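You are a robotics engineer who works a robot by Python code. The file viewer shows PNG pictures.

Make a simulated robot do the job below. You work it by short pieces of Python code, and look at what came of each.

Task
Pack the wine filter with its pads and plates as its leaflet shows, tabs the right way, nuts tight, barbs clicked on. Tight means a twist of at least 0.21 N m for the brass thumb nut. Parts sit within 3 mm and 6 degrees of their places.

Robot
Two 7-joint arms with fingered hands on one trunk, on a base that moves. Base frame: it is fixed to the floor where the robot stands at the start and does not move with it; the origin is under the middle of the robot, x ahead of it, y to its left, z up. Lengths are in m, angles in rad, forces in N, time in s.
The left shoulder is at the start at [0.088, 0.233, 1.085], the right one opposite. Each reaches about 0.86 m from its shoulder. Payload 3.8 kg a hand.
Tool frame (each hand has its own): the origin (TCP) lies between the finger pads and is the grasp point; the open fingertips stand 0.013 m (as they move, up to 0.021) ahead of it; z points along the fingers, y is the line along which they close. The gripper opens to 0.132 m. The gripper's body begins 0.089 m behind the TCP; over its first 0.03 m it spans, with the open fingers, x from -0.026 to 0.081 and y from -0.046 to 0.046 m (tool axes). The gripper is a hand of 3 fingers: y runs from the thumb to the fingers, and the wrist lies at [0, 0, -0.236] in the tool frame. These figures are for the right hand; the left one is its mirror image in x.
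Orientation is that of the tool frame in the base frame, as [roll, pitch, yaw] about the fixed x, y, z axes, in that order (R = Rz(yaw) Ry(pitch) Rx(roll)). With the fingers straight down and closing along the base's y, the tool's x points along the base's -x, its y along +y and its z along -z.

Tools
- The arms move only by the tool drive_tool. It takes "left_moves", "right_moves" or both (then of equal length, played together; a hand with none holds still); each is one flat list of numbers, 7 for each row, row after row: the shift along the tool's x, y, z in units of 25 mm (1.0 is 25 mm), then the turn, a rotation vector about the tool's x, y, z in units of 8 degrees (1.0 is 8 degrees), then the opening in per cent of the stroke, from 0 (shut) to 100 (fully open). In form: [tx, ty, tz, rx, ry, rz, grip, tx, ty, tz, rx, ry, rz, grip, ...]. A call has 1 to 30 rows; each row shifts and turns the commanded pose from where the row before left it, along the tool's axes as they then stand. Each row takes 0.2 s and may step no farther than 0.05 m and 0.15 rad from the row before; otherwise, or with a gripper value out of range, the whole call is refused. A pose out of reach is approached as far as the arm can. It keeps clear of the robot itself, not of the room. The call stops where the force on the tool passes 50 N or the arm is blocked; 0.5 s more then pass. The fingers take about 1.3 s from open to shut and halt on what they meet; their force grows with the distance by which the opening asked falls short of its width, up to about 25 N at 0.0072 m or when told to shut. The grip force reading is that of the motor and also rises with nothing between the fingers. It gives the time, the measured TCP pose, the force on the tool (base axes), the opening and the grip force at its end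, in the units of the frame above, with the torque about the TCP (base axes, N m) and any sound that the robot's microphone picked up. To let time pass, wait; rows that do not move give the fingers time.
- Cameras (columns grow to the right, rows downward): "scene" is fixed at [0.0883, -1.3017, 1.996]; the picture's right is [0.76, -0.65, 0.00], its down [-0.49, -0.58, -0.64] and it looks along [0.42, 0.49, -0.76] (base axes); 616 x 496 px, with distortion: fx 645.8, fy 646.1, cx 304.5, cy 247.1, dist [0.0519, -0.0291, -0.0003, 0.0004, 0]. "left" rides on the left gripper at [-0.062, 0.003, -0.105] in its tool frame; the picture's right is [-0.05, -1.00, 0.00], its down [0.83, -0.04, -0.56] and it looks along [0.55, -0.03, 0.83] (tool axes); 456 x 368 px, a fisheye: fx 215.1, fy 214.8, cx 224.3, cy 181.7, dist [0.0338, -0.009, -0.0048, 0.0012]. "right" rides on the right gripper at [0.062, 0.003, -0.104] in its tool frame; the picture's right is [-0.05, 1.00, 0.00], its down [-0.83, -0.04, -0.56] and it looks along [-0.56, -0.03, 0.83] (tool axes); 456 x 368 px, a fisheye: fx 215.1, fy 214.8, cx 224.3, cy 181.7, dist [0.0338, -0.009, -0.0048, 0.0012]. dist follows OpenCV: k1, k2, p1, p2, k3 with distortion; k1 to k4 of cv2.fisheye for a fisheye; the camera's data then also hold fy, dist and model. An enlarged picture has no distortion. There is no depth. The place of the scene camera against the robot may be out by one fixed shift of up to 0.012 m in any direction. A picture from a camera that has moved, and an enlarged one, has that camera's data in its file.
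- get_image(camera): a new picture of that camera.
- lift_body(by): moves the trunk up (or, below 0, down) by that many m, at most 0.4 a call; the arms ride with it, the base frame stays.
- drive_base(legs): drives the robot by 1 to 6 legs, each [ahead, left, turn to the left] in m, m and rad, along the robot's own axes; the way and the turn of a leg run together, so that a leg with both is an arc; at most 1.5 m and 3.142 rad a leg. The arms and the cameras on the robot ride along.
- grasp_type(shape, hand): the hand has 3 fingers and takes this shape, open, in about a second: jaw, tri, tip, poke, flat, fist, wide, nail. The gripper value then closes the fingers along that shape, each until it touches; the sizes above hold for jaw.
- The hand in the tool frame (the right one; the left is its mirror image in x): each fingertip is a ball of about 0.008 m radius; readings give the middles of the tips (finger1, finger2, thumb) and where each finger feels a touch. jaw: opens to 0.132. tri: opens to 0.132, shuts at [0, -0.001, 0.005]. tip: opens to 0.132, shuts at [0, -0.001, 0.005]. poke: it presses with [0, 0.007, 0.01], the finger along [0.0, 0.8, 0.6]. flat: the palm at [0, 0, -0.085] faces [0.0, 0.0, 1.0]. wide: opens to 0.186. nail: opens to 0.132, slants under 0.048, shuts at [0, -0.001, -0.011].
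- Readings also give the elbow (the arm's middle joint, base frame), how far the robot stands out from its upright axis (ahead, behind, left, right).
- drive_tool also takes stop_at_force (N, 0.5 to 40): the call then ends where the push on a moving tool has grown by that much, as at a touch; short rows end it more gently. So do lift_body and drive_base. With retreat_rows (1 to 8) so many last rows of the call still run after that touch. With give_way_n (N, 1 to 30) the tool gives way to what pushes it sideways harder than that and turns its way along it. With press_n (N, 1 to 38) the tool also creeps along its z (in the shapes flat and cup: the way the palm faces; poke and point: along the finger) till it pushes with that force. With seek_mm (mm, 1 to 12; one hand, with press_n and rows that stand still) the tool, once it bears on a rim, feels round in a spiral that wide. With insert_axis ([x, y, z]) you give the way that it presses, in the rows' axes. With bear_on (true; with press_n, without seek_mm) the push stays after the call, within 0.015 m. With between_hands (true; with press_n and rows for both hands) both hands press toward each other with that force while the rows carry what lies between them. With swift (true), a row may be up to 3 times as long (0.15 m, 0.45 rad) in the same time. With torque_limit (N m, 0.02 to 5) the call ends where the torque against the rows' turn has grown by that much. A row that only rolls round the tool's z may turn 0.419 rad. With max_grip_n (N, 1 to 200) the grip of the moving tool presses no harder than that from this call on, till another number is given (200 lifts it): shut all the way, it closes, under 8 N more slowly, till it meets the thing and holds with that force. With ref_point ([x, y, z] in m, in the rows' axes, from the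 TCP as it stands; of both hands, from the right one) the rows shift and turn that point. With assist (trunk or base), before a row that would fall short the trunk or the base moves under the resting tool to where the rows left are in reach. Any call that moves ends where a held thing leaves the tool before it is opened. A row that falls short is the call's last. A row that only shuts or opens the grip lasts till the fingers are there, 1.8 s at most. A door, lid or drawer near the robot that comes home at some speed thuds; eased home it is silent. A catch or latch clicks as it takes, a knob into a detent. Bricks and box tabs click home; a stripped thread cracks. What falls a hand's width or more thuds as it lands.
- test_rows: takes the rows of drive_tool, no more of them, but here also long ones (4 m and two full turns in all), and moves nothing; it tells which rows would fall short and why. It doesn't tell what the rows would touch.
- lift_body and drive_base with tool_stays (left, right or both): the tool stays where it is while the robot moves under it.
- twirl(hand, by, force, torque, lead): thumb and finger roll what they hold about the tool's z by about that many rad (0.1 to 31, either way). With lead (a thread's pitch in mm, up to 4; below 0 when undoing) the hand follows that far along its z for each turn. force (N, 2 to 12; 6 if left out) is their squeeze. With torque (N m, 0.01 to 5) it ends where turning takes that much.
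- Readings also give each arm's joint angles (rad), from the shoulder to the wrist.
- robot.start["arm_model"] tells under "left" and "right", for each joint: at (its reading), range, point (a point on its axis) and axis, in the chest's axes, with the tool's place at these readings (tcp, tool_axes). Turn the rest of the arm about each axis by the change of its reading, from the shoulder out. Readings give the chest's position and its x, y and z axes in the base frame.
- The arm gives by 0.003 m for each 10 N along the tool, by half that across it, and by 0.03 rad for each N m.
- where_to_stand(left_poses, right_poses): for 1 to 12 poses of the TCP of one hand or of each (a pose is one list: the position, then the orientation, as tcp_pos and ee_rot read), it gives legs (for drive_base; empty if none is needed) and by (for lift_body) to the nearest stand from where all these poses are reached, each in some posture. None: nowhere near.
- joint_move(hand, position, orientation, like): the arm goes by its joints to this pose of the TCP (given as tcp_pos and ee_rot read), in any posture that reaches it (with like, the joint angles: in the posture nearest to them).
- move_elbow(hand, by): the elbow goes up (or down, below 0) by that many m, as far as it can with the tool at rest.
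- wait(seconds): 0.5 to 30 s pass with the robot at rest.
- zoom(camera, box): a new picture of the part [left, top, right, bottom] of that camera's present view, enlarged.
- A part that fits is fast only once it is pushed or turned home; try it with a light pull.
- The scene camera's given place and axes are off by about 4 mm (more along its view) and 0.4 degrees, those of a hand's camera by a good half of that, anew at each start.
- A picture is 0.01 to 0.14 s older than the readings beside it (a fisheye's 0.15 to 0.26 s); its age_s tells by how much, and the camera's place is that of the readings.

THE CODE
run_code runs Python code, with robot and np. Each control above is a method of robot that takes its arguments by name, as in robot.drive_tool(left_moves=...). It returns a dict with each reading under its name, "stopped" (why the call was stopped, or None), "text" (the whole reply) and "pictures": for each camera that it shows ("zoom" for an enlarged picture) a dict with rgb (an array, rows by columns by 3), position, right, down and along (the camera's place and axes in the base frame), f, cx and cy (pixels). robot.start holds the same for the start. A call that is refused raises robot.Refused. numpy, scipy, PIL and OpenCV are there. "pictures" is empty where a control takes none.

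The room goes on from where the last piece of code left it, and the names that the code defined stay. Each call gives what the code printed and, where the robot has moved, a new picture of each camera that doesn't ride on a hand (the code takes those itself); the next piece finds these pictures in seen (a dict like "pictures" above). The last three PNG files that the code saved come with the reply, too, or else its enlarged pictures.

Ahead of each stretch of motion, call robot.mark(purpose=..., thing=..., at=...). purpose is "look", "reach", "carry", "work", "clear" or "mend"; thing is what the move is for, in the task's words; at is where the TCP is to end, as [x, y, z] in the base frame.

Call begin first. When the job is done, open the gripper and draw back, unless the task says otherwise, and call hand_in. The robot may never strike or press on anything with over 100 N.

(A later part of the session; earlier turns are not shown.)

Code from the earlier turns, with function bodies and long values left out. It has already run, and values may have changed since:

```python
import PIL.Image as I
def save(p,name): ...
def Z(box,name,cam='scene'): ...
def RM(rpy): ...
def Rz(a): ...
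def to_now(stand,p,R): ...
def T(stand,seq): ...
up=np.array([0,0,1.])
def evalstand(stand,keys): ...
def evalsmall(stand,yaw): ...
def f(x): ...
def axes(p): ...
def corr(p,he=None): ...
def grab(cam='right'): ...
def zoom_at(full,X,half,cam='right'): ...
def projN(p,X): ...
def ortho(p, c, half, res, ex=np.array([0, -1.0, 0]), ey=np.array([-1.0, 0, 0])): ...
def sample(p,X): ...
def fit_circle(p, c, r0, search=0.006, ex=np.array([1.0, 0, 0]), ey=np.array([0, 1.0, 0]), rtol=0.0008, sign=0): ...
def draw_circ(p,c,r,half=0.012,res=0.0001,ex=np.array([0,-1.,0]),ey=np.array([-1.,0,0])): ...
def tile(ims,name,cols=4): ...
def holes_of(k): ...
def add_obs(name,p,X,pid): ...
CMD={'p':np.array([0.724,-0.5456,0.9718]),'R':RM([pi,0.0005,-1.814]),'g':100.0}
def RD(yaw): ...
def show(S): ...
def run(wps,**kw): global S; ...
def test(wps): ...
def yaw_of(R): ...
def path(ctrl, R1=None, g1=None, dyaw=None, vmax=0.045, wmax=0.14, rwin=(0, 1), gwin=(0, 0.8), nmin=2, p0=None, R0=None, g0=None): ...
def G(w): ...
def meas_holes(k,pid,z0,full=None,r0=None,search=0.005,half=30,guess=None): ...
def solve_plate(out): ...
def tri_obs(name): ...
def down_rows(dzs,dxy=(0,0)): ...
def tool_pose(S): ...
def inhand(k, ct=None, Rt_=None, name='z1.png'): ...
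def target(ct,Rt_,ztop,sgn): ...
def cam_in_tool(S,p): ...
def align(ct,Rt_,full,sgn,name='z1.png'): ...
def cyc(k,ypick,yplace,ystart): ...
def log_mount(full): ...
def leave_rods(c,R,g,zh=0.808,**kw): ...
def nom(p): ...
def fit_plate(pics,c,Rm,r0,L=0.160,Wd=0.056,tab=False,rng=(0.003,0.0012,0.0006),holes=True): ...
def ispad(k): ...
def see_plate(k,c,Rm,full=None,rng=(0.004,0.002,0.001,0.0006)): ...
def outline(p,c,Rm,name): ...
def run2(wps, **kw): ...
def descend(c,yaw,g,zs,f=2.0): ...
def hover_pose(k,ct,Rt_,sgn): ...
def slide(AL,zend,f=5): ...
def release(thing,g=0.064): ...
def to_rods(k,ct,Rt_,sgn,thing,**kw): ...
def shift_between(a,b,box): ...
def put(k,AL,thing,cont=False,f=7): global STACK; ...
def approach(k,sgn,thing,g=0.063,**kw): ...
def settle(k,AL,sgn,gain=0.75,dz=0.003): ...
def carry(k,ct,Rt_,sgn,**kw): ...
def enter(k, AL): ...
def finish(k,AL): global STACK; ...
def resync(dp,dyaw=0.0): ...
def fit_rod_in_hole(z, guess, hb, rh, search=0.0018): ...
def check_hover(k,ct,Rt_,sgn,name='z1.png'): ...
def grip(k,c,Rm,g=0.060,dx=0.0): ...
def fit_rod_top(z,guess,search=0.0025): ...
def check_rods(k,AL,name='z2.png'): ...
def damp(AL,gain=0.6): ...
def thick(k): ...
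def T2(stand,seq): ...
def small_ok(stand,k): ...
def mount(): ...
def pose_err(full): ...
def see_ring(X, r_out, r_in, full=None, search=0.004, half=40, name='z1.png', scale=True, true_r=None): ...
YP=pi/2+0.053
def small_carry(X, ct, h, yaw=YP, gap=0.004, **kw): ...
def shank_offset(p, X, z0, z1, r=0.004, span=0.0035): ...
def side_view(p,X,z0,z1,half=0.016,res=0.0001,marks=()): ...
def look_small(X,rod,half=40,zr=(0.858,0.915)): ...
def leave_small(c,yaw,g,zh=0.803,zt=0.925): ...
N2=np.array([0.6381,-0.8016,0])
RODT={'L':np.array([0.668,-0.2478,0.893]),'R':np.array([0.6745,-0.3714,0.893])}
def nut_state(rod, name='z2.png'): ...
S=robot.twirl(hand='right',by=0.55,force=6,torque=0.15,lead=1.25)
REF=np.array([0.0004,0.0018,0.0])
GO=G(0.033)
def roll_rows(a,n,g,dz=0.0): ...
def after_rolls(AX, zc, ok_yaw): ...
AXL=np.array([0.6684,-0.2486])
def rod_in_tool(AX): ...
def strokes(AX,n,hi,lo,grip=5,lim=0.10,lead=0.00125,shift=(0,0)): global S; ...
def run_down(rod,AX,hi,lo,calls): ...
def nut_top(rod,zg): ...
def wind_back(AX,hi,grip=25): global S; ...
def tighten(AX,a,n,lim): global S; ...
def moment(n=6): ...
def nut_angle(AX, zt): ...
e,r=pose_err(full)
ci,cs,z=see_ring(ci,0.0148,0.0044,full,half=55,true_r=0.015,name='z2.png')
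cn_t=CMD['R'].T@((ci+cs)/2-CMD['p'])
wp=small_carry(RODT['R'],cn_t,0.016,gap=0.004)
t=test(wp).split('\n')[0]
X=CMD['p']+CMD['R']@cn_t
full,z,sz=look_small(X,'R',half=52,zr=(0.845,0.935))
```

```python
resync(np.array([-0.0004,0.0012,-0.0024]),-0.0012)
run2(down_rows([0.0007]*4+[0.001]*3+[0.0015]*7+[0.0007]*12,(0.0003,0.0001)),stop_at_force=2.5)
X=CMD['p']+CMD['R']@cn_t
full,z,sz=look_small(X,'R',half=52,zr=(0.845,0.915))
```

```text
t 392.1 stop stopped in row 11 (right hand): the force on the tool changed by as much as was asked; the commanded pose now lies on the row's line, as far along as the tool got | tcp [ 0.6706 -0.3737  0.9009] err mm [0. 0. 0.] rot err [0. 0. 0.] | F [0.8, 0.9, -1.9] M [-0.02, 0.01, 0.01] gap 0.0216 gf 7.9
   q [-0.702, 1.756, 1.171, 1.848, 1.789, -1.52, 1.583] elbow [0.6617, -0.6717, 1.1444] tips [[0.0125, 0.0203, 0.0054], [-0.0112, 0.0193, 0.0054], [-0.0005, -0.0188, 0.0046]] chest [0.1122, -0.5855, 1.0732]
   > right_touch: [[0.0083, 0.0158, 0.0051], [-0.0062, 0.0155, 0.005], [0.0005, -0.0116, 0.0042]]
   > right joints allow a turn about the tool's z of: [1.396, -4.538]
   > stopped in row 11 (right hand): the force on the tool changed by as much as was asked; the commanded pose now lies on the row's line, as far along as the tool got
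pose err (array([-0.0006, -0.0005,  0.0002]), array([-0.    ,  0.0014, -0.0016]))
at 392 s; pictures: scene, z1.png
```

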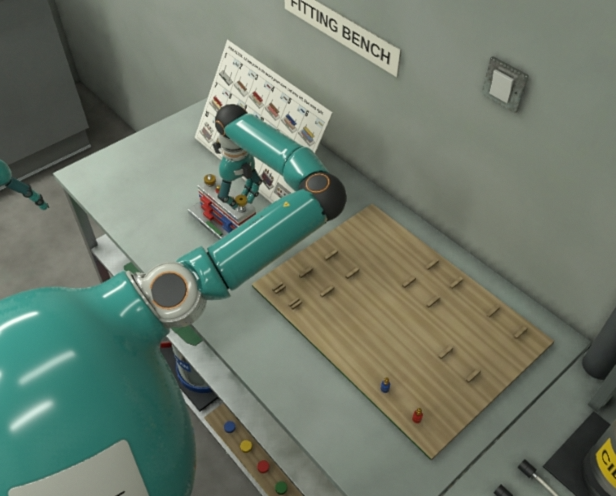

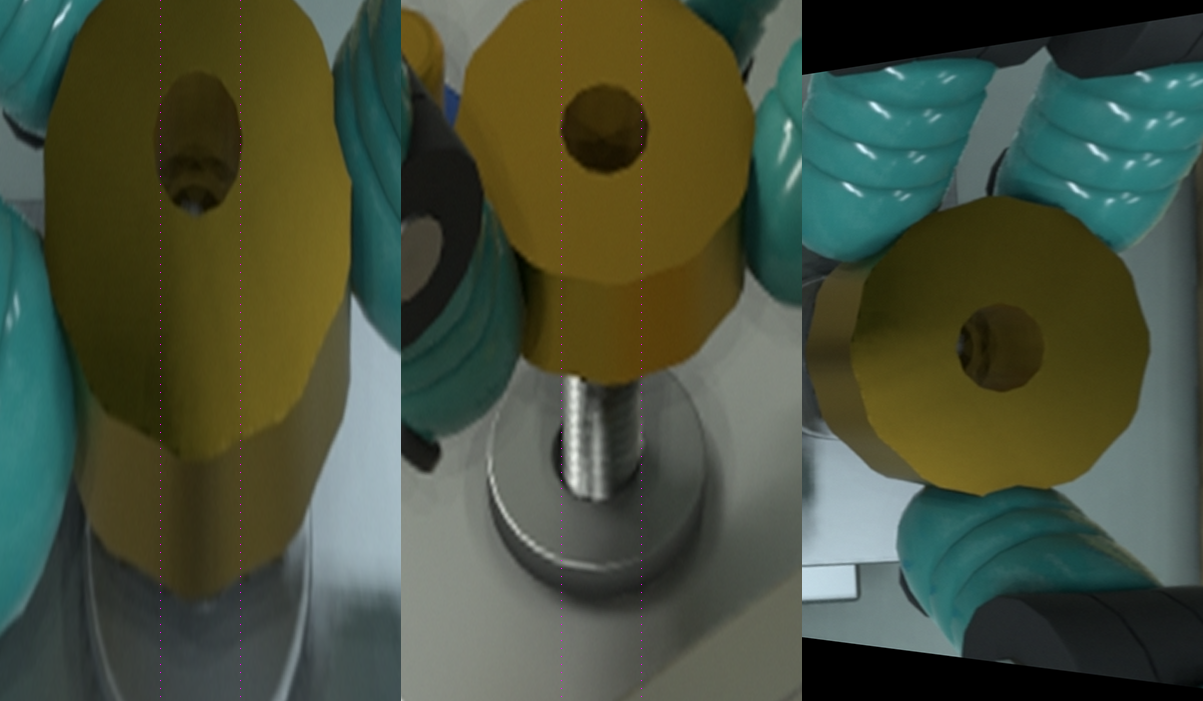

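```python
run2(down_rows([0.0007]*22,(-0.0001,0.0001)),stop_at_force=2.8)
X=CMD['p']+CMD['R']@cn_t
full,z,sz=look_small(X,'R',half=52,zr=(0.845,0.915))
```

```text
t 396.4 stop stopped in row 19 (right hand): the force on the tool changed by as much as was asked; the commanded pose now lies on the row's line, as far along as the tool got | tcp [ 0.6727 -0.3722  0.8883] err mm [0. 0. 0.] rot err [0. 0. 0.] | F [0.7, 1.3, -1.6] M [0.01, -0.01, 0.01] gap 0.0216 gf 8.1
   q [-0.71, 1.761, 1.141, 1.852, 1.78, -1.48, 1.583] elbow [0.6622, -0.673, 1.1459] tips [[0.0125, 0.0203, 0.0054], [-0.0112, 0.0193, 0.0054], [-0.0005, -0.0188, 0.0046]] chest [0.1122, -0.5856, 1.0733]
   > right_touch: [[0.0084, 0.0161, 0.0053], [-0.0066, 0.0151, 0.0051], [0.0013, -0.0114, 0.0043]]
   > right joints allow a turn about the tool's z of: [1.396, -4.538]
   > stopped in row 19 (right hand): the force on the tool changed by as much as was asked; the commanded pose now lies on the row's line, as far along as the tool got
pose err (array([ 0.001 ,  0.0009, -0.0004]), array([-0.0005,  0.0006, -0.0016]))
at 396 s; pictures: scene, z1.png
```

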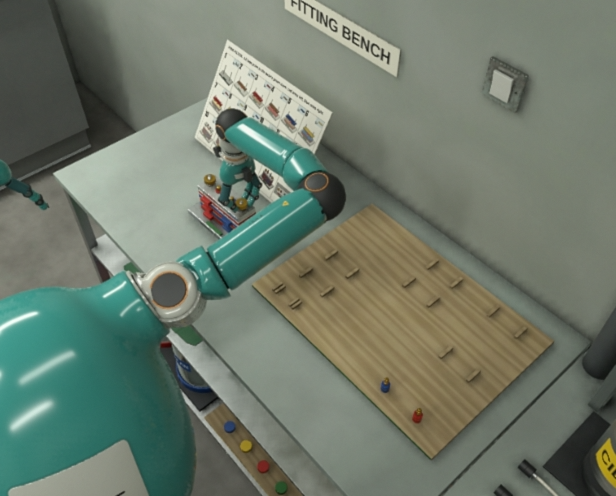

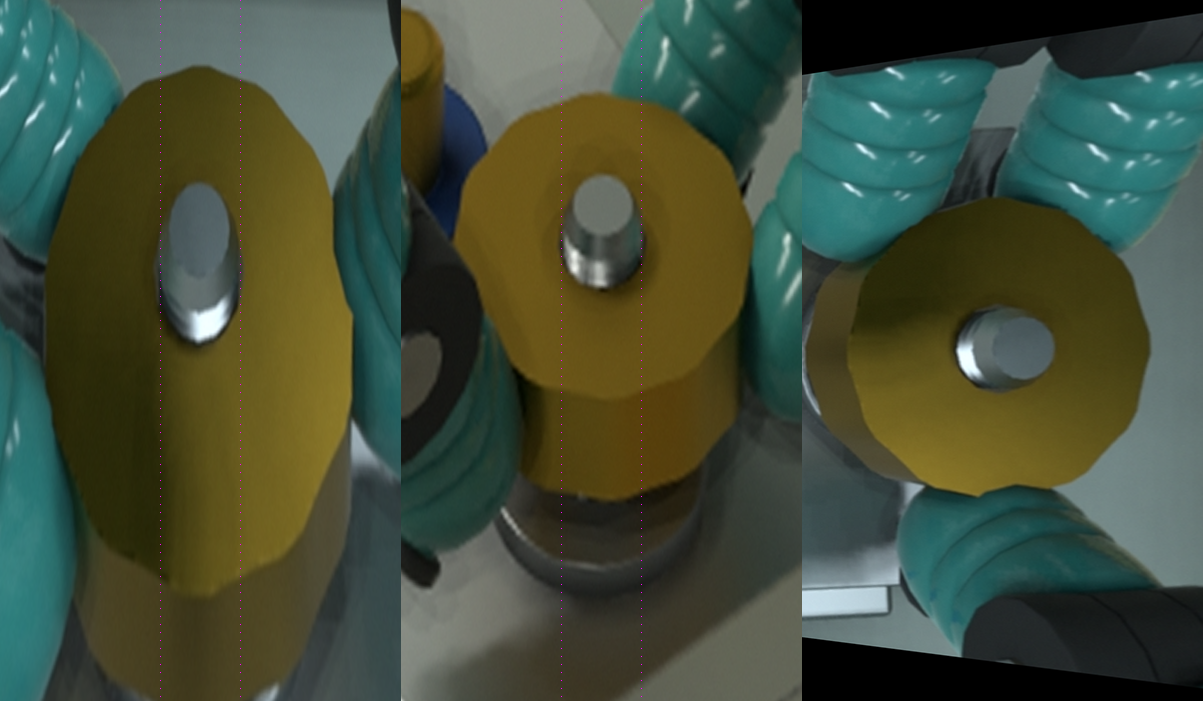

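```python
robot.mark(purpose='work',thing='second brass thumb nut',at=[0.673,-0.372,0.885])
HI2,LO2=np.radians(132),np.radians(28)
print(nut_top('R',0)[:2])
ref1=np.array([0.0007,0.0028,0.0]); AXR=(CMD['p']+CMD['R']@ref1)[:2].copy(); zc=CMD['p'][2]-0.0006; print(AXR)
a=yaw_of(CMD['R'])-LO2
rows=[0,0,0.0006/0.025,0,0,0,0.0]+roll_rows(a,6,0.0)+[0,0,0,0,0,0,GO]
S=robot.drive_tool(right_moves=[float(x) for x in rows],ref_point=[float(x) for x in ref1],torque_limit=0.1)
CMD['R']=RD(LO2 if S['stopped'] is None else yaw_of(RM(S['right_ee_rot']))); CMD['p']=np.r_[AXR,zc]-CMD['R']@ref1; CMD['g']=GO; show(S)
a,b,im=nut_top('R',0); print(a,b); I.fromarray(im).save('z1.png')
cc,g=rod_in_tool(AXR)
full=grab(); save(zoom_at(nom(full),np.r_[AXR,0.885],70),'z2.png')
```

```text
(np.float64(0.90562), np.float64(0.86467))
[ 0.6742 -0.3727]
t 398.8 stop None | tcp [ 0.6717 -0.3704  0.8892] err mm [-0.6  0.2  1.5] rot err [ 0.0009  0.0016 -0.0037] | F [-0.4, 0.1, 0.0] M [-0.01, 0.01, 0.01] gap 0.0316 gf 0.1
   q [-0.677, 1.766, 1.112, 1.845, 1.78, -1.484, 2.721] elbow [0.6629, -0.6704, 1.1459] tips [[0.0117, 0.0252, 0.005], [-0.0122, 0.0243, 0.0045], [0.0004, -0.0262, 0.0052]] chest [0.1121, -0.5857, 1.0733]
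   > right joints allow a turn about the tool's z of: [0.175, -5.585]
0.9054800000000001 0.86439
rod top in tool mm [ 2.43  1.6  -5.5 ] 2.94 1.0
at 399 s; pictures: scene, z1.png, z2.png
```

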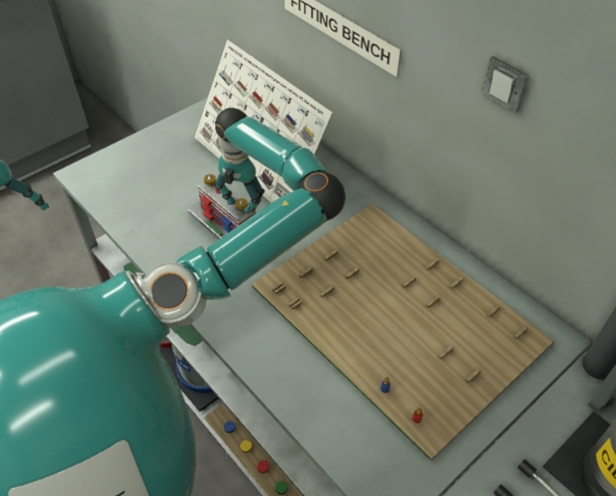

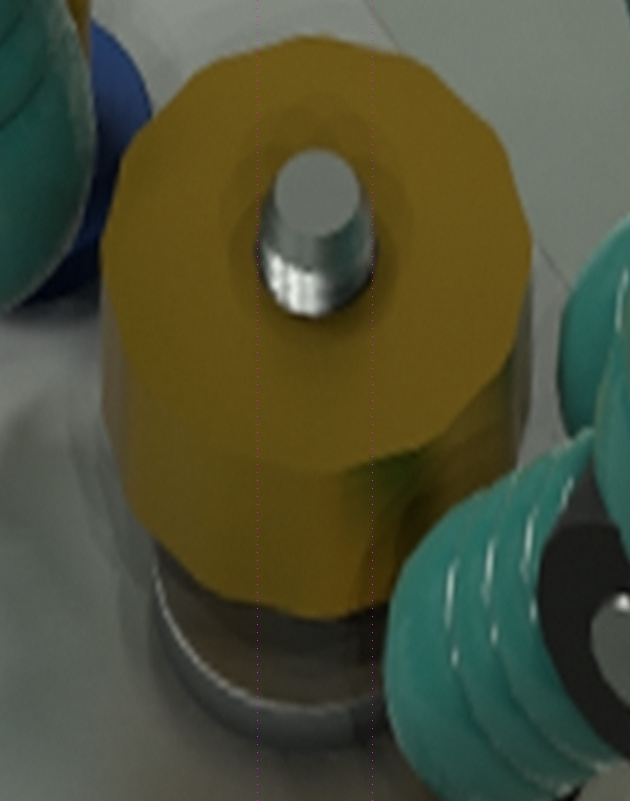

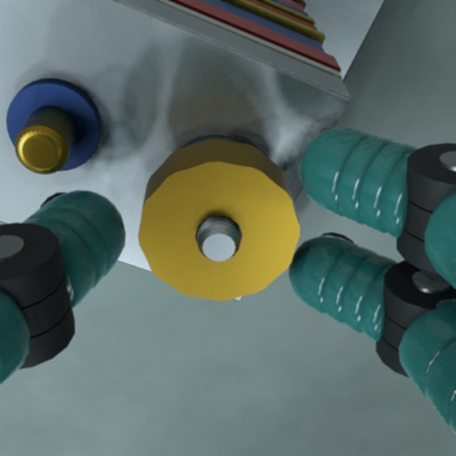

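```python
resync(np.array([0,0,0.0013]))
AXR=(CMD['p']+CMD['R']@REF)[:2].copy()
run_down('R',AXR,HI2,LO2,6)
full=grab(); save(zoom_at(nom(full),np.r_[AXR,0.885],70),'z2.png')
```

```text
rod top in tool mm [ 1.62  1.57 -4.2 ] 2.98 1.0
t 407.2 stop None | tcp [ 0.6735 -0.3711  0.8872] err mm [ 0.4 -0.5 -1.1] rot err [-0.0042  0.0023  0.0023] | F [0.8, -0.2, 0.6] M [0.04, 0.01, -0.03] gap 0.0316 gf 0.0
   q [-0.679, 1.768, 1.112, 1.838, 1.784, -1.485, 2.709] elbow [0.6626, -0.6688, 1.1423] tips [[0.0126, 0.0241, 0.0056], [-0.0118, 0.0242, 0.0059], [-0.0001, -0.0262, 0.0037]] chest [0.1119, -0.5876, 1.0725]
   > right joints allow a turn about the tool's z of: [0.175, -5.585]
nut 0.9045 0.86397 sank mm 0.7
rod top in tool mm [ 0.18  0.69 -4.92] 2.98 1.0
t 415.5 stop None | tcp [ 0.673  -0.371   0.8878] err mm [-0.1 -0.4  0.2] rot err [-0.001   0.0006 -0.0007] | F [-0.5, -0.6, 0.3] M [-0.01, -0.04, 0.0] gap 0.0339 gf 0.1
   q [-0.649, 1.766, 1.077, 1.843, 1.777, -1.48, 2.716] elbow [0.6626, -0.6688, 1.1423] tips [[0.0126, 0.0241, 0.0056], [-0.0114, 0.0251, 0.0049], [0.0003, -0.0244, 0.0039]] chest [0.1117, -0.5866, 1.0738]
   > right joints allow a turn about the tool's z of: [0.175, -5.585]
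nut 0.90401 0.85893 sank mm 2.77
rod top in tool mm [ 0.72  1.21 -5.64] 2.98 1.0
t 423.7 stop None | tcp [ 0.6744 -0.3711  0.8856] err mm [ 1.3 -0.5 -1.2] rot err [-0.0019  0.0024 -0.0057] | F [0.7, -0.1, -0.1] M [0.02, -0.01, 0.01] gap 0.0312 gf 0.1
   q [-0.75, 1.772, 1.169, 1.838, 1.787, -1.466, 2.712] elbow [0.6629, -0.6694, 1.1483] tips [[0.013, 0.0246, 0.0066], [-0.012, 0.0238, 0.0058], [0.0003, -0.0244, 0.0039]] chest [0.1124, -0.5862, 1.0727]
   > right joints allow a turn about the tool's z of: [0.175, -5.585]
nut 0.90331 0.85872 sank mm 0.45
rod top in tool mm [ 0.13  1.12 -6.37] 2.99 1.0
t 431.8 stop None | tcp [ 0.6729 -0.3711  0.8847] err mm [-0.2 -0.5 -1.4] rot err [-0.0018  0.0047  0.0003] | F [-0.5, 0.3, 0.0] M [0.02, -0.03, -0.01] gap 0.0309 gf 0.1
   q [-0.712, 1.772, 1.129, 1.841, 1.785, -1.468, 2.71] elbow [0.6629, -0.6694, 1.1483] tips [[0.0122, 0.0236, 0.0046], [-0.0124, 0.0241, 0.0051], [0.0003, -0.0244, 0.0039]] chest [0.1118, -0.5867, 1.0742]
   > right joints allow a turn about the tool's z of: [0.175, -5.585]
nut 0.90247 0.85872 sank mm 0.42
rod top in tool mm [ 1.    1.26 -7.09] 2.99 1.0
t 439.5 stop None | tcp [ 0.6745 -0.3717  0.885 ] err mm [ 1.4 -1.1 -0.4] rot err [-0.0036 -0.003   0.0013] | F [-0.3, 0.0, 0.0] M [-0.02, -0.01, 0.03] gap 0.0326 gf 0.0
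   q [-0.705, 1.772, 1.122, 1.845, 1.777, -1.47, 2.716] elbow [0.6629, -0.6694, 1.1483] tips [[0.0123, 0.0253, 0.0065], [-0.0123, 0.0241, 0.006], [-0.0003, -0.0258, 0.0038]] chest [0.1118, -0.5867, 1.0744]
   > right joints allow a turn about the tool's z of: [0.175, -5.585]
nut 0.90191 0.85865 sank mm 0.32
at 440 s; pictures: scene, z1.png, z2.png
```

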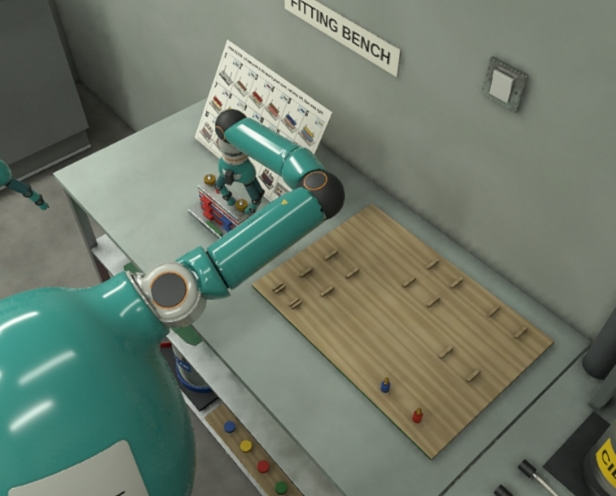

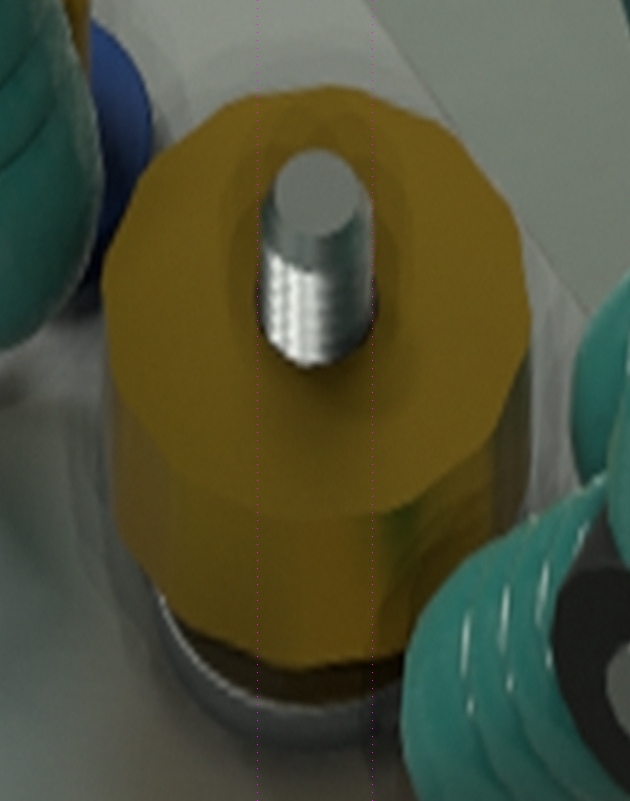

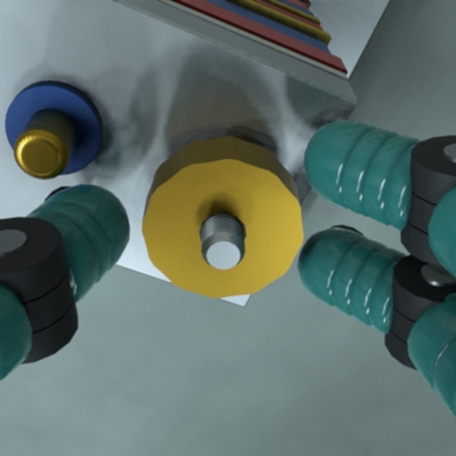

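```python
for i in range(2):
    cc,g=rod_in_tool(AXR)
    strokes(AXR,2,HI2,LO2)
    a,b,im=nut_top('R',0); print('nut top edge',a,nut_angle(AXR,0.8855)); I.fromarray(im).save('z1.png')
    if S['stopped']: break
full=grab(); save(zoom_at(nom(full),np.r_[AXR,0.885],70),'z2.png')
```

```text
rod top in tool mm [ 0.79  1.   -7.81] 2.98 1.0
t 447.1 stop None | tcp [ 0.6725 -0.372   0.8837] err mm [-0.6 -1.4 -1. ] rot err [-0.0029  0.0041 -0.0047] | F [0.0, -0.6, 0.0] M [0.01, -0.03, 0.03] gap 0.0315 gf 0.2
   q [-0.686, 1.772, 1.1, 1.841, 1.782, -1.464, 2.716] elbow [0.6647, -0.6681, 1.1452] tips [[0.012, 0.0243, 0.0043], [-0.0123, 0.0241, 0.006], [0.0008, -0.0249, 0.0042]] chest [0.1119, -0.5867, 1.0742]
   > right joints allow a turn about the tool's z of: [0.175, -5.585]
nut top edge 0.90114 (np.float64(11.7), np.float64(0.098))
rod top in tool mm [ 1.04  1.6  -8.53] 2.97 1.0
t 455.1 stop None | tcp [ 0.6742 -0.3714  0.8838] err mm [ 1.1 -0.8 -0.1] rot err [-0.0037  0.0037 -0.0027] | F [0.4, 0.3, 0.0] M [-0.01, 0.04, 0.03] gap 0.0309 gf 0.0
   q [-0.726, 1.775, 1.138, 1.838, 1.784, -1.464, 2.712] elbow [0.6625, -0.6701, 1.1498] tips [[0.012, 0.0243, 0.0043], [-0.0117, 0.0253, 0.0057], [0.0003, -0.0244, 0.005]] chest [0.1109, -0.587, 1.073]
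   > right joints allow a turn about the tool's z of: [0.175, -5.585]
nut top edge 0.90051 (np.float64(18.5), np.float64(0.097))
at 455 s; pictures: scene, z1.png, z2.png
```

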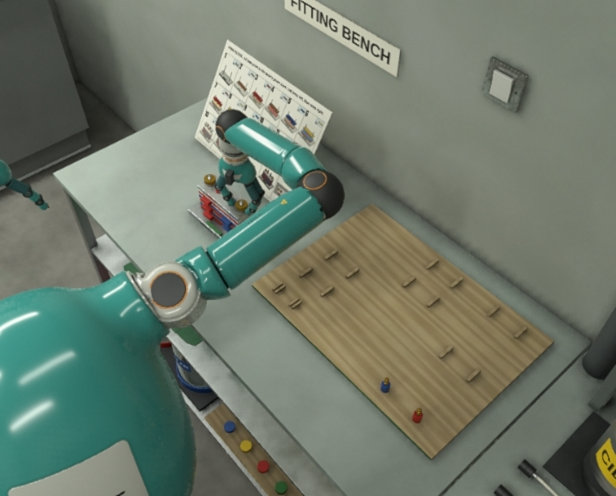

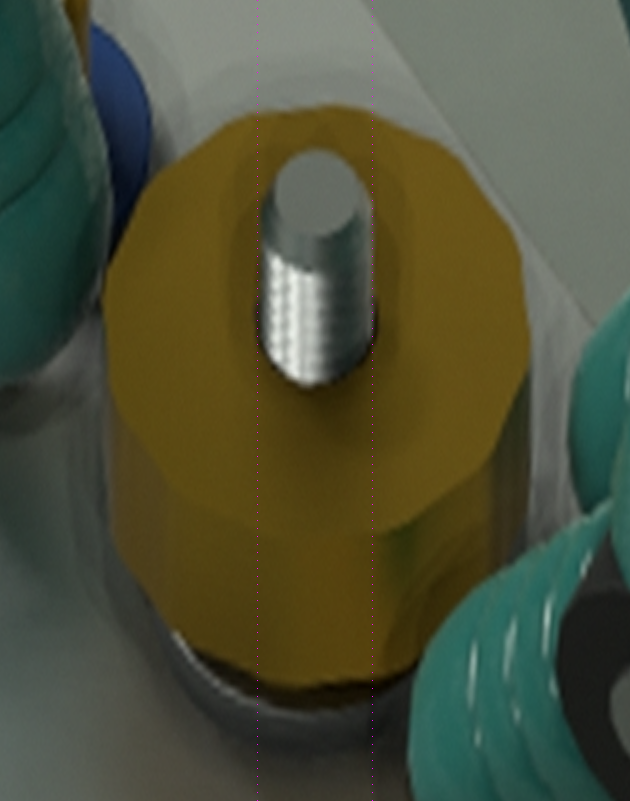

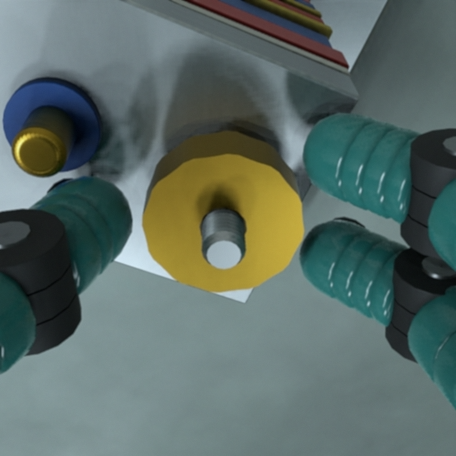

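```python
import inspect
print('before',nut_top('R',0)[:2],nut_angle(AXR,0.885))
robot.mark(purpose='work',thing='right brass thumb nut',at=[float(x) for x in CMD['p']])
wind_back(AXR,HI2)
m0=moment(2)
tighten(AXR,1.35,30,0.27)
print(S['text'])
m1=moment(4)
```

```text
before (np.float64(0.90051), np.float64(0.8583700000000001)) (np.float64(18.4), np.float64(0.1))
t 458.2 stop None | tcp [ 0.6738 -0.3736  0.8834] err mm [ 0.6 -0.1 -0.5] rot err [-0.0039  0.0013 -0.0088] | F [-0.6, -2.0, -0.2] M [0.0, -0.03, 0.0] gap 0.0211 gf 25.0
   q [-0.593, 1.756, 1.012, 1.854, 1.765, -1.48, 0.908] elbow [0.6652, -0.6706, 1.1425] tips [[0.0114, 0.019, 0.0048], [-0.0127, 0.0184, 0.0054], [0.0001, -0.0182, 0.0035]] chest [0.1123, -0.5877, 1.0764]
   > right_mean force: [-0.31, -0.65, 0.39]
   > right_touch: [[0.0086, 0.0143, 0.0052], [-0.0077, 0.014, 0.0048], [-0.0001, -0.0137, 0.004]]
   > right joints allow a turn about the tool's z of: [2.094, -3.84]
moment [ 0.03 -0.04 -0.04] +- [0.01 0.   0.02] force [-0.8  -2.77  0.02]
t 465.5 stop None | tcp [ 0.6723 -0.3715  0.8841] err mm [-0.3 -0.3  0.2] rot err [-0.0026 -0.0001  0.0012] | F [-2.0, 0.5, -0.5] M [0.0, -0.04, 0.13] gap 0.0208 gf 25.0
   q [-0.67, 1.768, 1.087, 1.85, 1.773, -1.468, 2.253] elbow [0.6614, -0.6693, 1.1484] tips [[0.0116, 0.0179, 0.0049], [-0.0127, 0.0184, 0.0054], [0.0001, -0.0182, 0.0035]] chest [0.1117, -0.5874, 1.0744]
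   > right_touch: [[0.0087, 0.0142, 0.0044], [-0.0091, 0.0133, 0.0044], [-0.0002, -0.0115, 0.0035]]
   > right joints allow a turn about the tool's z of: [0.698, -5.236]
turned 1.35
clock: 465.5
left_tcp_pos: [0.2093, -0.2012, 1.0201]
left_ee_rot: [-3.141, 0.0, -1.813]
left_contact_force: [-0.4, -0.3, 0.2]
left_moment: [0.0, 0.02, 0.01]
left_finger_gap: 0.132
left_grasp_force: 0.0
left_shape: jaw
left_fingertips: [[-0.0116, 0.074, 0.0042], [0.0122, 0.074, 0.0048], [-0.0005, -0.0757, 0.0043]]
left_joint angles: [2.192, 0.714, -1.054, 1.684, -1.3, 1.854, -0.045]
left_elbow: [-0.0701, -0.1747, 1.1672]
right_tcp_pos: [0.6723, -0.3715, 0.8841]
right_ee_rot: [3.14, 0.002, 0.955]
right_contact_force: [-2.0, 0.5, -0.5]
right_moment: [0.0, -0.04, 0.13]
right_finger_gap: 0.0208
right_grasp_force: 25.0
right_shape: tip
right_fingertips: [[0.0116, 0.0179, 0.0049], [-0.0127, 0.0184, 0.0054], [0.0001, -0.0182, 0.0035]]
right_touch: [[0.0087, 0.0142, 0.0044], [-0.0091, 0.0133, 0.0044], [-0.0002, -0.0115, 0.0035]]
right_joint angles: [-0.67, 1.768, 1.087, 1.85, 1.773, -1.468, 2.253]
right_elbow: [0.6614, -0.6693, 1.1484]
right joints allow a turn about the tool's z of: [0.698, -5.236]
trunk travel left (down, up): [-0.374, 0.107]
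robot x, y, heading: [0.1027, -0.6249, 1.329]
stands out: [0.527, 0.28, 0.341, 0.623]
chest position: [0.1117, -0.5874, 1.0744]
chest axes: [[0.2121, 0.8668, -0.4514], [-0.9713, 0.2377, 0.0001], [0.1074, 0.4384, 0.8923]]
stops so far: 1
moment [-0.01  -0.005  0.082] +- [0.012 0.015 0.004] force [-0.97  0.44  0.12]
at 468 s; pictures: scene, 1188_zoom.png, 1190_zoom.png
```

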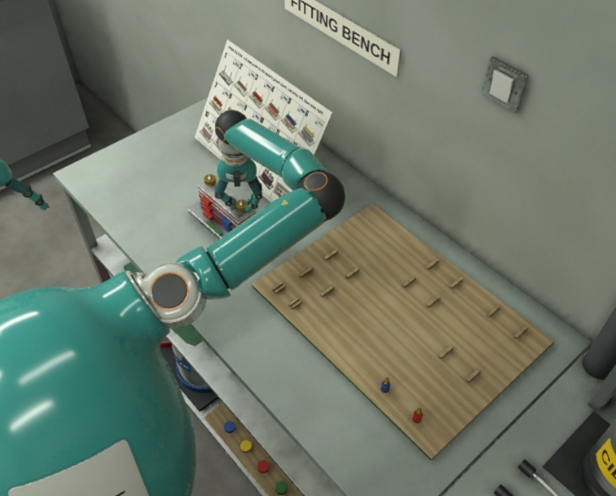

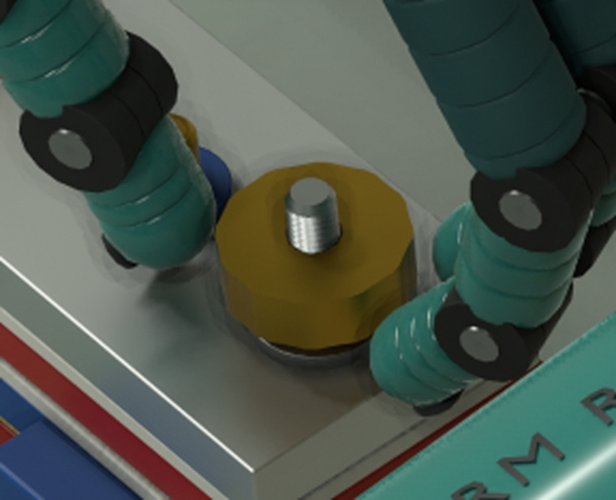

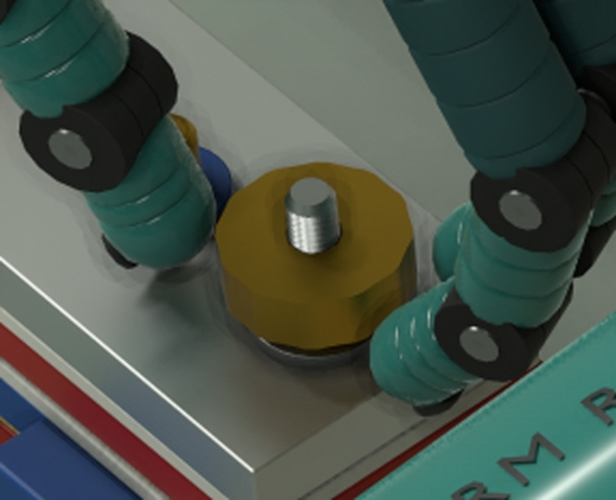

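```python
a0=nut_angle(AXR,0.885)
tighten(AXR,0.45,12,0.2)
m1=moment(4)
print(a0,nut_angle(AXR,0.885))
```

```text
t 471.4 stop None | tcp [ 0.6734 -0.3707  0.8842] err mm [ 0.3 -0.1  0.3] rot err [-0.0031 -0.0017  0.0022] | F [0.4, -0.2, 0.2] M [-0.03, -0.01, 0.2] gap 0.0208 gf 25.1
   q [-0.703, 1.775, 1.112, 1.843, 1.777, -1.459, 2.697] elbow [0.6598, -0.6651, 1.1481] tips [[0.0126, 0.0174, 0.0051], [-0.0127, 0.0184, 0.0054], [0.0001, -0.0182, 0.0035]] chest [0.113, -0.5868, 1.0753]
   > right_touch: [[0.0085, 0.0138, 0.0054], [-0.0088, 0.0131, 0.0048], [0.0004, -0.0119, 0.0042]]
   > right joints allow a turn about the tool's z of: [0.175, -5.585]
turned 0.45
moment [-0.018 -0.002  0.13 ] +- [0.023 0.015 0.02 ] force [-0.07  0.33  0.29]
(np.float64(6.5), np.float64(0.093)) (np.float64(13.9), np.float64(0.112))
at 473 s; pictures: scene, 1201_zoom.png, 1208_zoom.png
```

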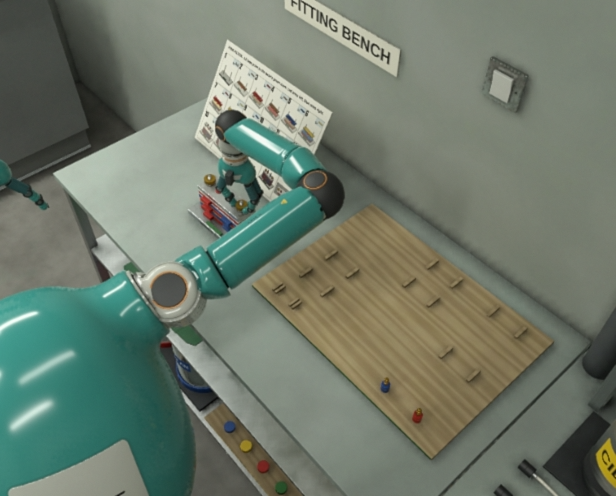

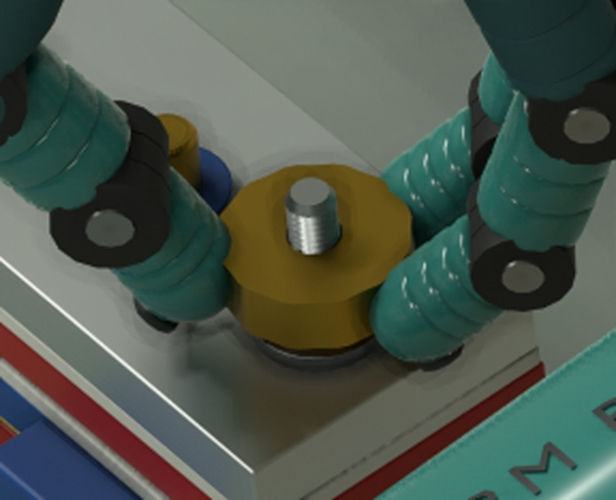

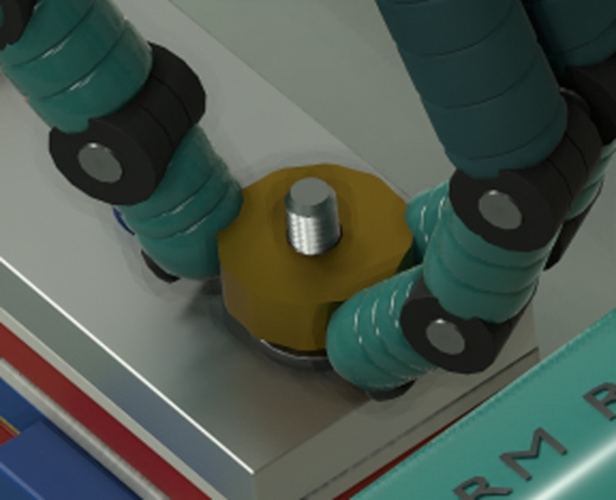

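```python
robot.mark(purpose='work',thing='right brass thumb nut',at=[float(x) for x in CMD['p']])
run([(CMD['p'],CMD['R'],GO)])
wind_back(AXR,HI2)
m0=moment(2); a0=nut_angle(AXR,0.885)
tighten(AXR,0.75,18,0.33)
print([l for l in S['text'].split('\n') if 'sound' in l or 'crack' in l])
m1=moment(4)
print(a0,nut_angle(AXR,0.885))
```

```text
t 475.3 stop None | tcp [ 0.6739 -0.3722  0.8855] err mm [ 0.8 -1.6  1.6] rot err [-0.0036 -0.0009 -0.0018] | F [-0.5, -0.4, 0.1] M [-0.02, -0.03, 0.0] gap 0.0329 gf 0.2
   q [-0.702, 1.77, 1.114, 1.847, 1.777, -1.463, 2.702] elbow [0.6634, -0.6648, 1.1486] tips [[0.0118, 0.0243, 0.0059], [-0.0124, 0.024, 0.0054], [0.0012, -0.0247, 0.0041]] chest [0.1129, -0.5871, 1.0753]
   > right_mean force: [0.08, 0.01, -0.35]
   > right joints allow a turn about the tool's z of: [0.175, -5.585]
t 478.4 stop None | tcp [ 0.6729 -0.3747  0.8819] err mm [-0.3 -1.2 -2. ] rot err [-0.0003  0.0003 -0.0018] | F [0.2, -0.3, 0.5] M [0.01, -0.02, 0.11] gap 0.0229 gf 25.0
   q [-0.642, 1.754, 1.068, 1.857, 1.768, -1.478, 0.904] elbow [0.663, -0.6743, 1.1422] tips [[0.0121, 0.0196, 0.0052], [-0.0115, 0.0178, 0.0057], [0.0002, -0.0184, 0.0028]] chest [0.1126, -0.5883, 1.074]
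   > right_mean force: [-0.01, -0.75, 0.03]
   > right_touch: [[0.0084, 0.0162, 0.0054], [-0.0077, 0.0147, 0.0058], [0.0009, -0.012, 0.0028]]
   > right joints allow a turn about the tool's z of: [2.094, -3.84]
moment [ 0.02  -0.035  0.06 ] +- [0.01  0.005 0.02 ] force [ 0.38 -1.71  0.01]
t 483.8 stop None | tcp [ 0.6729 -0.3717  0.8844] err mm [0.4 0.6 0.5] rot err [-0.     -0.0016  0.0072] | F [-1.9, 3.7, 0.1] M [-0.01, -0.01, 0.29] gap 0.0223 gf 24.7
   q [-0.675, 1.765, 1.091, 1.854, 1.772, -1.464, 1.646] elbow [0.66, -0.6676, 1.1466] tips [[0.0122, 0.0183, 0.0047], [-0.0115, 0.0198, 0.005], [0.0002, -0.0184, 0.0028]] chest [0.1122, -0.5872, 1.074]
   > right_touch: [[0.0089, 0.0142, 0.0033], [-0.0085, 0.0132, 0.0049], [-0.0006, -0.0126, 0.0028]]
   > right joints allow a turn about the tool's z of: [1.222, -4.538]
turned 0.75
[]
moment [0.    0.005 0.208] +- [0.019 0.011 0.043] force [-1.33  3.33  0.11]
(np.float64(14.8), np.float64(0.026)) (np.float64(17.8), np.float64(0.07))
at 486 s; pictures: scene, 1215_zoom.png, 1222_zoom.png
```

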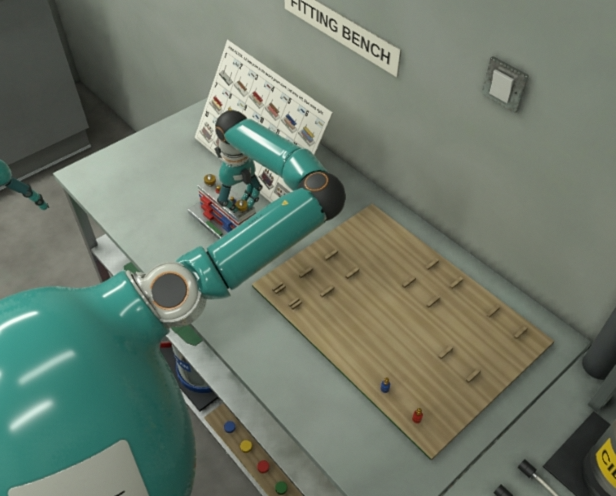

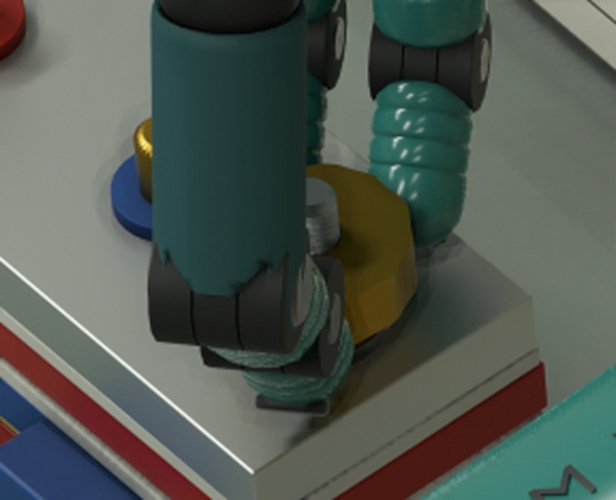

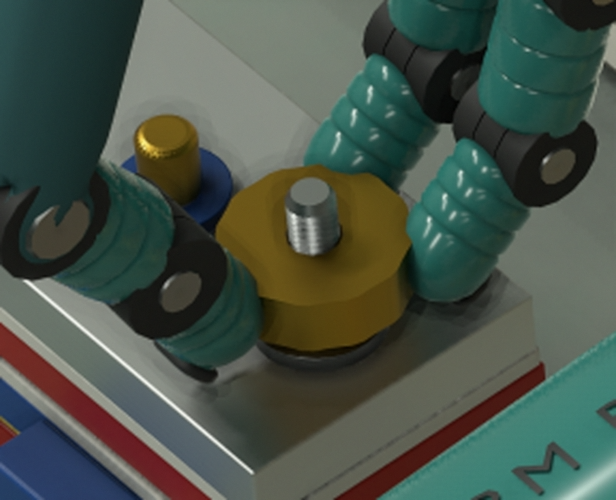

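```python
a0=nut_angle(AXR,0.885)
tighten(AXR,0.35,9,0.22)
print(S['text'])
m1=moment(4)
print(a0,nut_angle(AXR,0.885), np.degrees(yaw_of(CMD['R'])))
```

```text
t 488.8 stop None | tcp [ 0.673  -0.3705  0.8833] err mm [ 0.5  1.2 -0.6] rot err [-0.0017  0.0013  0.0102] | F [-2.4, 1.4, -0.5] M [-0.01, 0.05, 0.29] gap 0.0223 gf 24.7
   q [-0.667, 1.77, 1.08, 1.847, 1.775, -1.466, 1.991] elbow [0.6642, -0.6717, 1.145] tips [[0.0122, 0.0183, 0.0047], [-0.0115, 0.0198, 0.005], [0.0002, -0.0184, 0.0028]] chest [0.1121, -0.5874, 1.074]
   > right_touch: [[0.0088, 0.0137, 0.0034], [-0.0094, 0.0133, 0.005], [-0.0008, -0.0119, 0.0025]]
   > right joints allow a turn about the tool's z of: [0.873, -4.887]
turned 0.35
clock: 488.8
left_tcp_pos: [0.2092, -0.201, 1.0201]
left_ee_rot: [-3.141, 0.0, -1.813]
left_contact_force: [-0.4, -0.3, 0.8]
left_moment: [-0.02, 0.02, -0.01]
left_finger_gap: 0.132
left_grasp_force: 0.0
left_shape: jaw
left_fingertips: [[-0.0116, 0.074, 0.0042], [0.0122, 0.074, 0.0048], [-0.0005, -0.0757, 0.0043]]
left_joint angles: [2.189, 0.714, -1.056, 1.686, -1.3, 1.852, -0.047]
left_elbow: [-0.0701, -0.1747, 1.1672]
right_tcp_pos: [0.673, -0.3705, 0.8833]
right_ee_rot: [-3.141, 0.002, 1.214]
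right_contact_force: [-2.4, 1.4, -0.5]
right_moment: [-0.01, 0.05, 0.29]
right_finger_gap: 0.0223
right_grasp_force: 24.7
right_shape: tip
right_fingertips: [[0.0122, 0.0183, 0.0047], [-0.0115, 0.0198, 0.005], [0.0002, -0.0184, 0.0028]]
right_touch: [[0.0088, 0.0137, 0.0034], [-0.0094, 0.0133, 0.005], [-0.0008, -0.0119, 0.0025]]
right_joint angles: [-0.667, 1.77, 1.08, 1.847, 1.775, -1.466, 1.991]
right_elbow: [0.6642, -0.6717, 1.145]
right joints allow a turn about the tool's z of: [0.873, -4.887]
trunk travel left (down, up): [-0.374, 0.107]
robot x, y, heading: [0.1027, -0.6249, 1.331]
stands out: [0.527, 0.28, 0.341, 0.623]
chest position: [0.1121, -0.5874, 1.074]
chest axes: [[0.2122, 0.8672, -0.4504], [-0.9713, 0.2377, -0.0001], [0.107, 0.4375, 0.8928]]
stops so far: 1
moment [ 0.    -0.008  0.235] +- [0.017 0.015 0.042] force [-2.34  1.8  -0.7 ]
(np.float64(17.6), np.float64(0.07)) (np.float64(27.7), np.float64(0.052)) 68.97464253560945
at 491 s; pictures: scene, 1225_zoom.png, 1232_zoom.png
```

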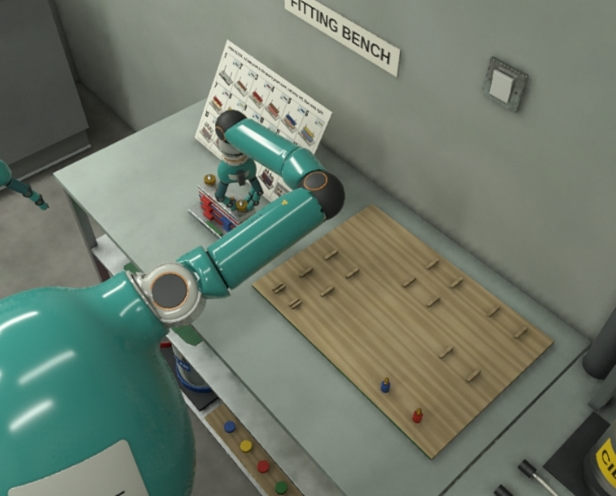

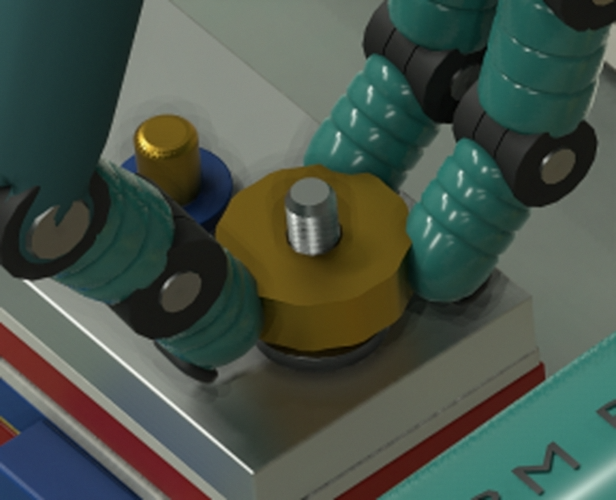

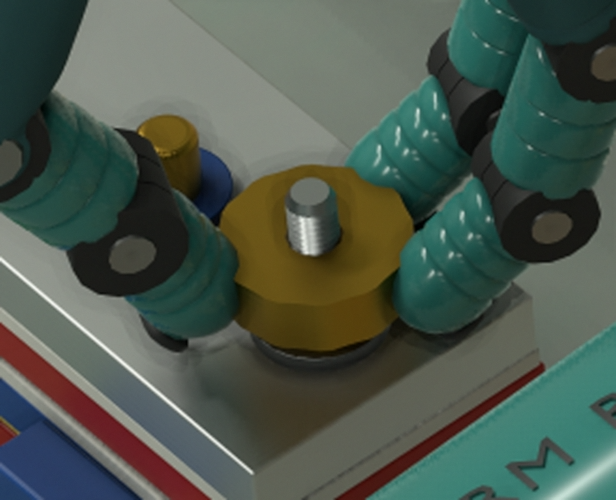

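```python
a0=nut_angle(AXR,0.885)
tighten(AXR,0.3,8,0.22)
print([l for l in S['text'].split('\n') if 'sound' in l or 'crack' in l or 'heard' in l])
m1=moment(4)
print(a0,nut_angle(AXR,0.885), np.degrees(yaw_of(CMD['R'])))
```

```text
t 493.5 stop None | tcp [ 0.6734 -0.37    0.8835] err mm [ 0.8  1.2 -0.4] rot err [0.0002 0.0019 0.0112] | F [-2.4, 1.6, -2.1] M [-0.01, 0.05, 0.3] gap 0.0223 gf 24.5
   q [-0.656, 1.768, 1.073, 1.847, 1.775, -1.466, 2.288] elbow [0.6642, -0.6717, 1.145] tips [[0.0122, 0.0183, 0.0047], [-0.0115, 0.0198, 0.005], [0.0002, -0.0184, 0.0028]] chest [0.1123, -0.5873, 1.074]
   > right_touch: [[0.0095, 0.0141, 0.0038], [-0.0089, 0.0145, 0.0052], [-0.0007, -0.0118, 0.0034]]
   > right joints allow a turn about the tool's z of: [0.698, -5.236]
turned 0.3
[]
moment [-0.005  0.005  0.322] +- [0.005 0.018 0.023] force [-1.99  1.98 -1.63]
(np.float64(27.7), np.float64(0.055)) (np.float64(14.3), np.float64(0.07)) 51.785908681684745
at 496 s; pictures: scene, 1235_zoom.png, 1242_zoom.png
```

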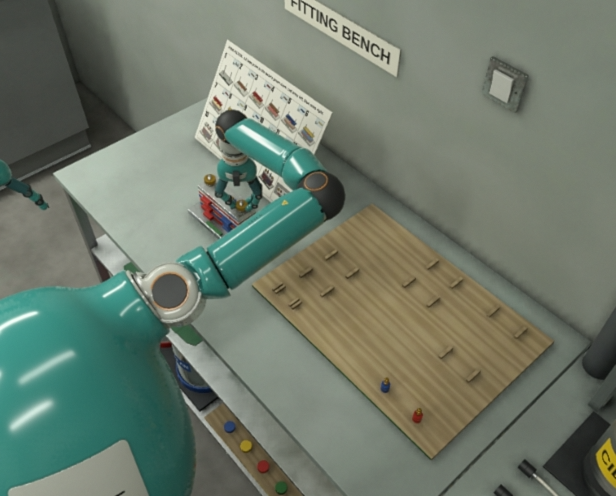

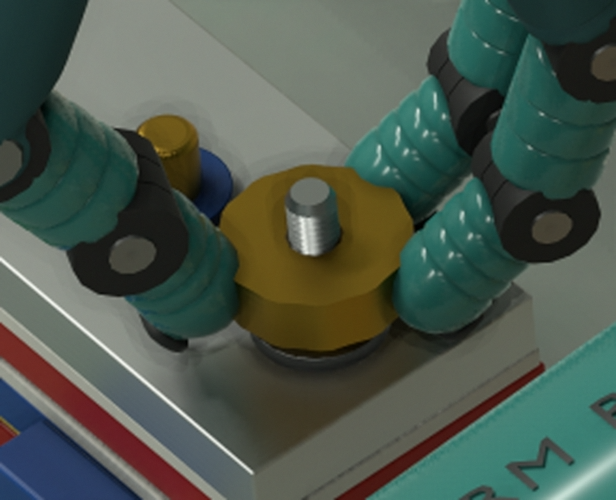

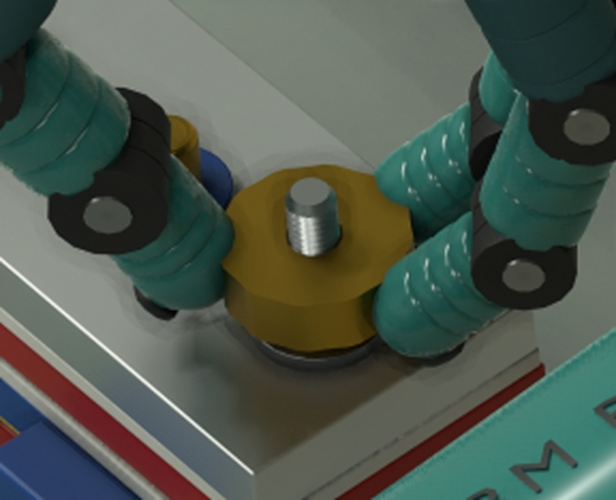

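```python
print(AXL,REF)
release('right brass thumb nut',0.038)
yw=np.radians(105); Rl=RD(yw); pl=np.array([AXL[0],AXL[1],0.884])-Rl@np.array(REF)
p=CMD['p']
wp=path([np.array([p[0],p[1],0.928]),np.array([pl[0],pl[1],0.928]),np.array([pl[0],pl[1],0.905])],Rl,G(0.042),rwin=(0.22,0.85),gwin=(0.2,0.6),vmax=0.03)
for w in wp: print(np.round(w[0],4),round(np.degrees(yaw_of(w[1])),1))
test(wp)
```

```text
[ 0.6684 -0.2486] [0.0004 0.0018 0.    ]
t 496.8 stop None | tcp [ 0.6744 -0.3717  0.8847] err mm [ 1.8 -0.5  0.8] rot err [-0.0004  0.0011 -0.0028] | F [-0.4, 0.5, 0.4] M [0.03, -0.01, 0.01] gap 0.0386 gf 0.0
   q [-0.656, 1.766, 1.077, 1.845, 1.775, -1.471, 2.302] elbow [0.6642, -0.6717, 1.145] tips [[0.0113, 0.027, 0.0056], [-0.0125, 0.0266, 0.0057], [0.0003, -0.0279, 0.0043]] chest [0.1121, -0.5877, 1.074]
   > right_mean force: [-0.74, 0.58, -1.25]
   > right joints allow a turn about the tool's z of: [0.698, -5.236]
[ 0.6726 -0.3712  0.8896] 51.8
[ 0.6726 -0.3696  0.9007] 51.8
[ 0.6722 -0.3613  0.9118] 51.8
[ 0.6716 -0.3498  0.9199] 57.4
[ 0.671  -0.3366  0.9247] 65.0
[ 0.6703 -0.3227  0.9272] 72.6
[ 0.6696 -0.3086  0.928 ] 80.2
[ 0.6689 -0.2945  0.9274] 87.7
[ 0.6683 -0.2805  0.9258] 95.3
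[ 0.6676 -0.2668  0.9226] 102.9
[ 0.667  -0.254   0.9166] 105.0
[ 0.6668 -0.2495  0.9092] 105.0
[ 0.6668 -0.2495  0.905 ] 105.0
at 497 s; pictures: scene
```

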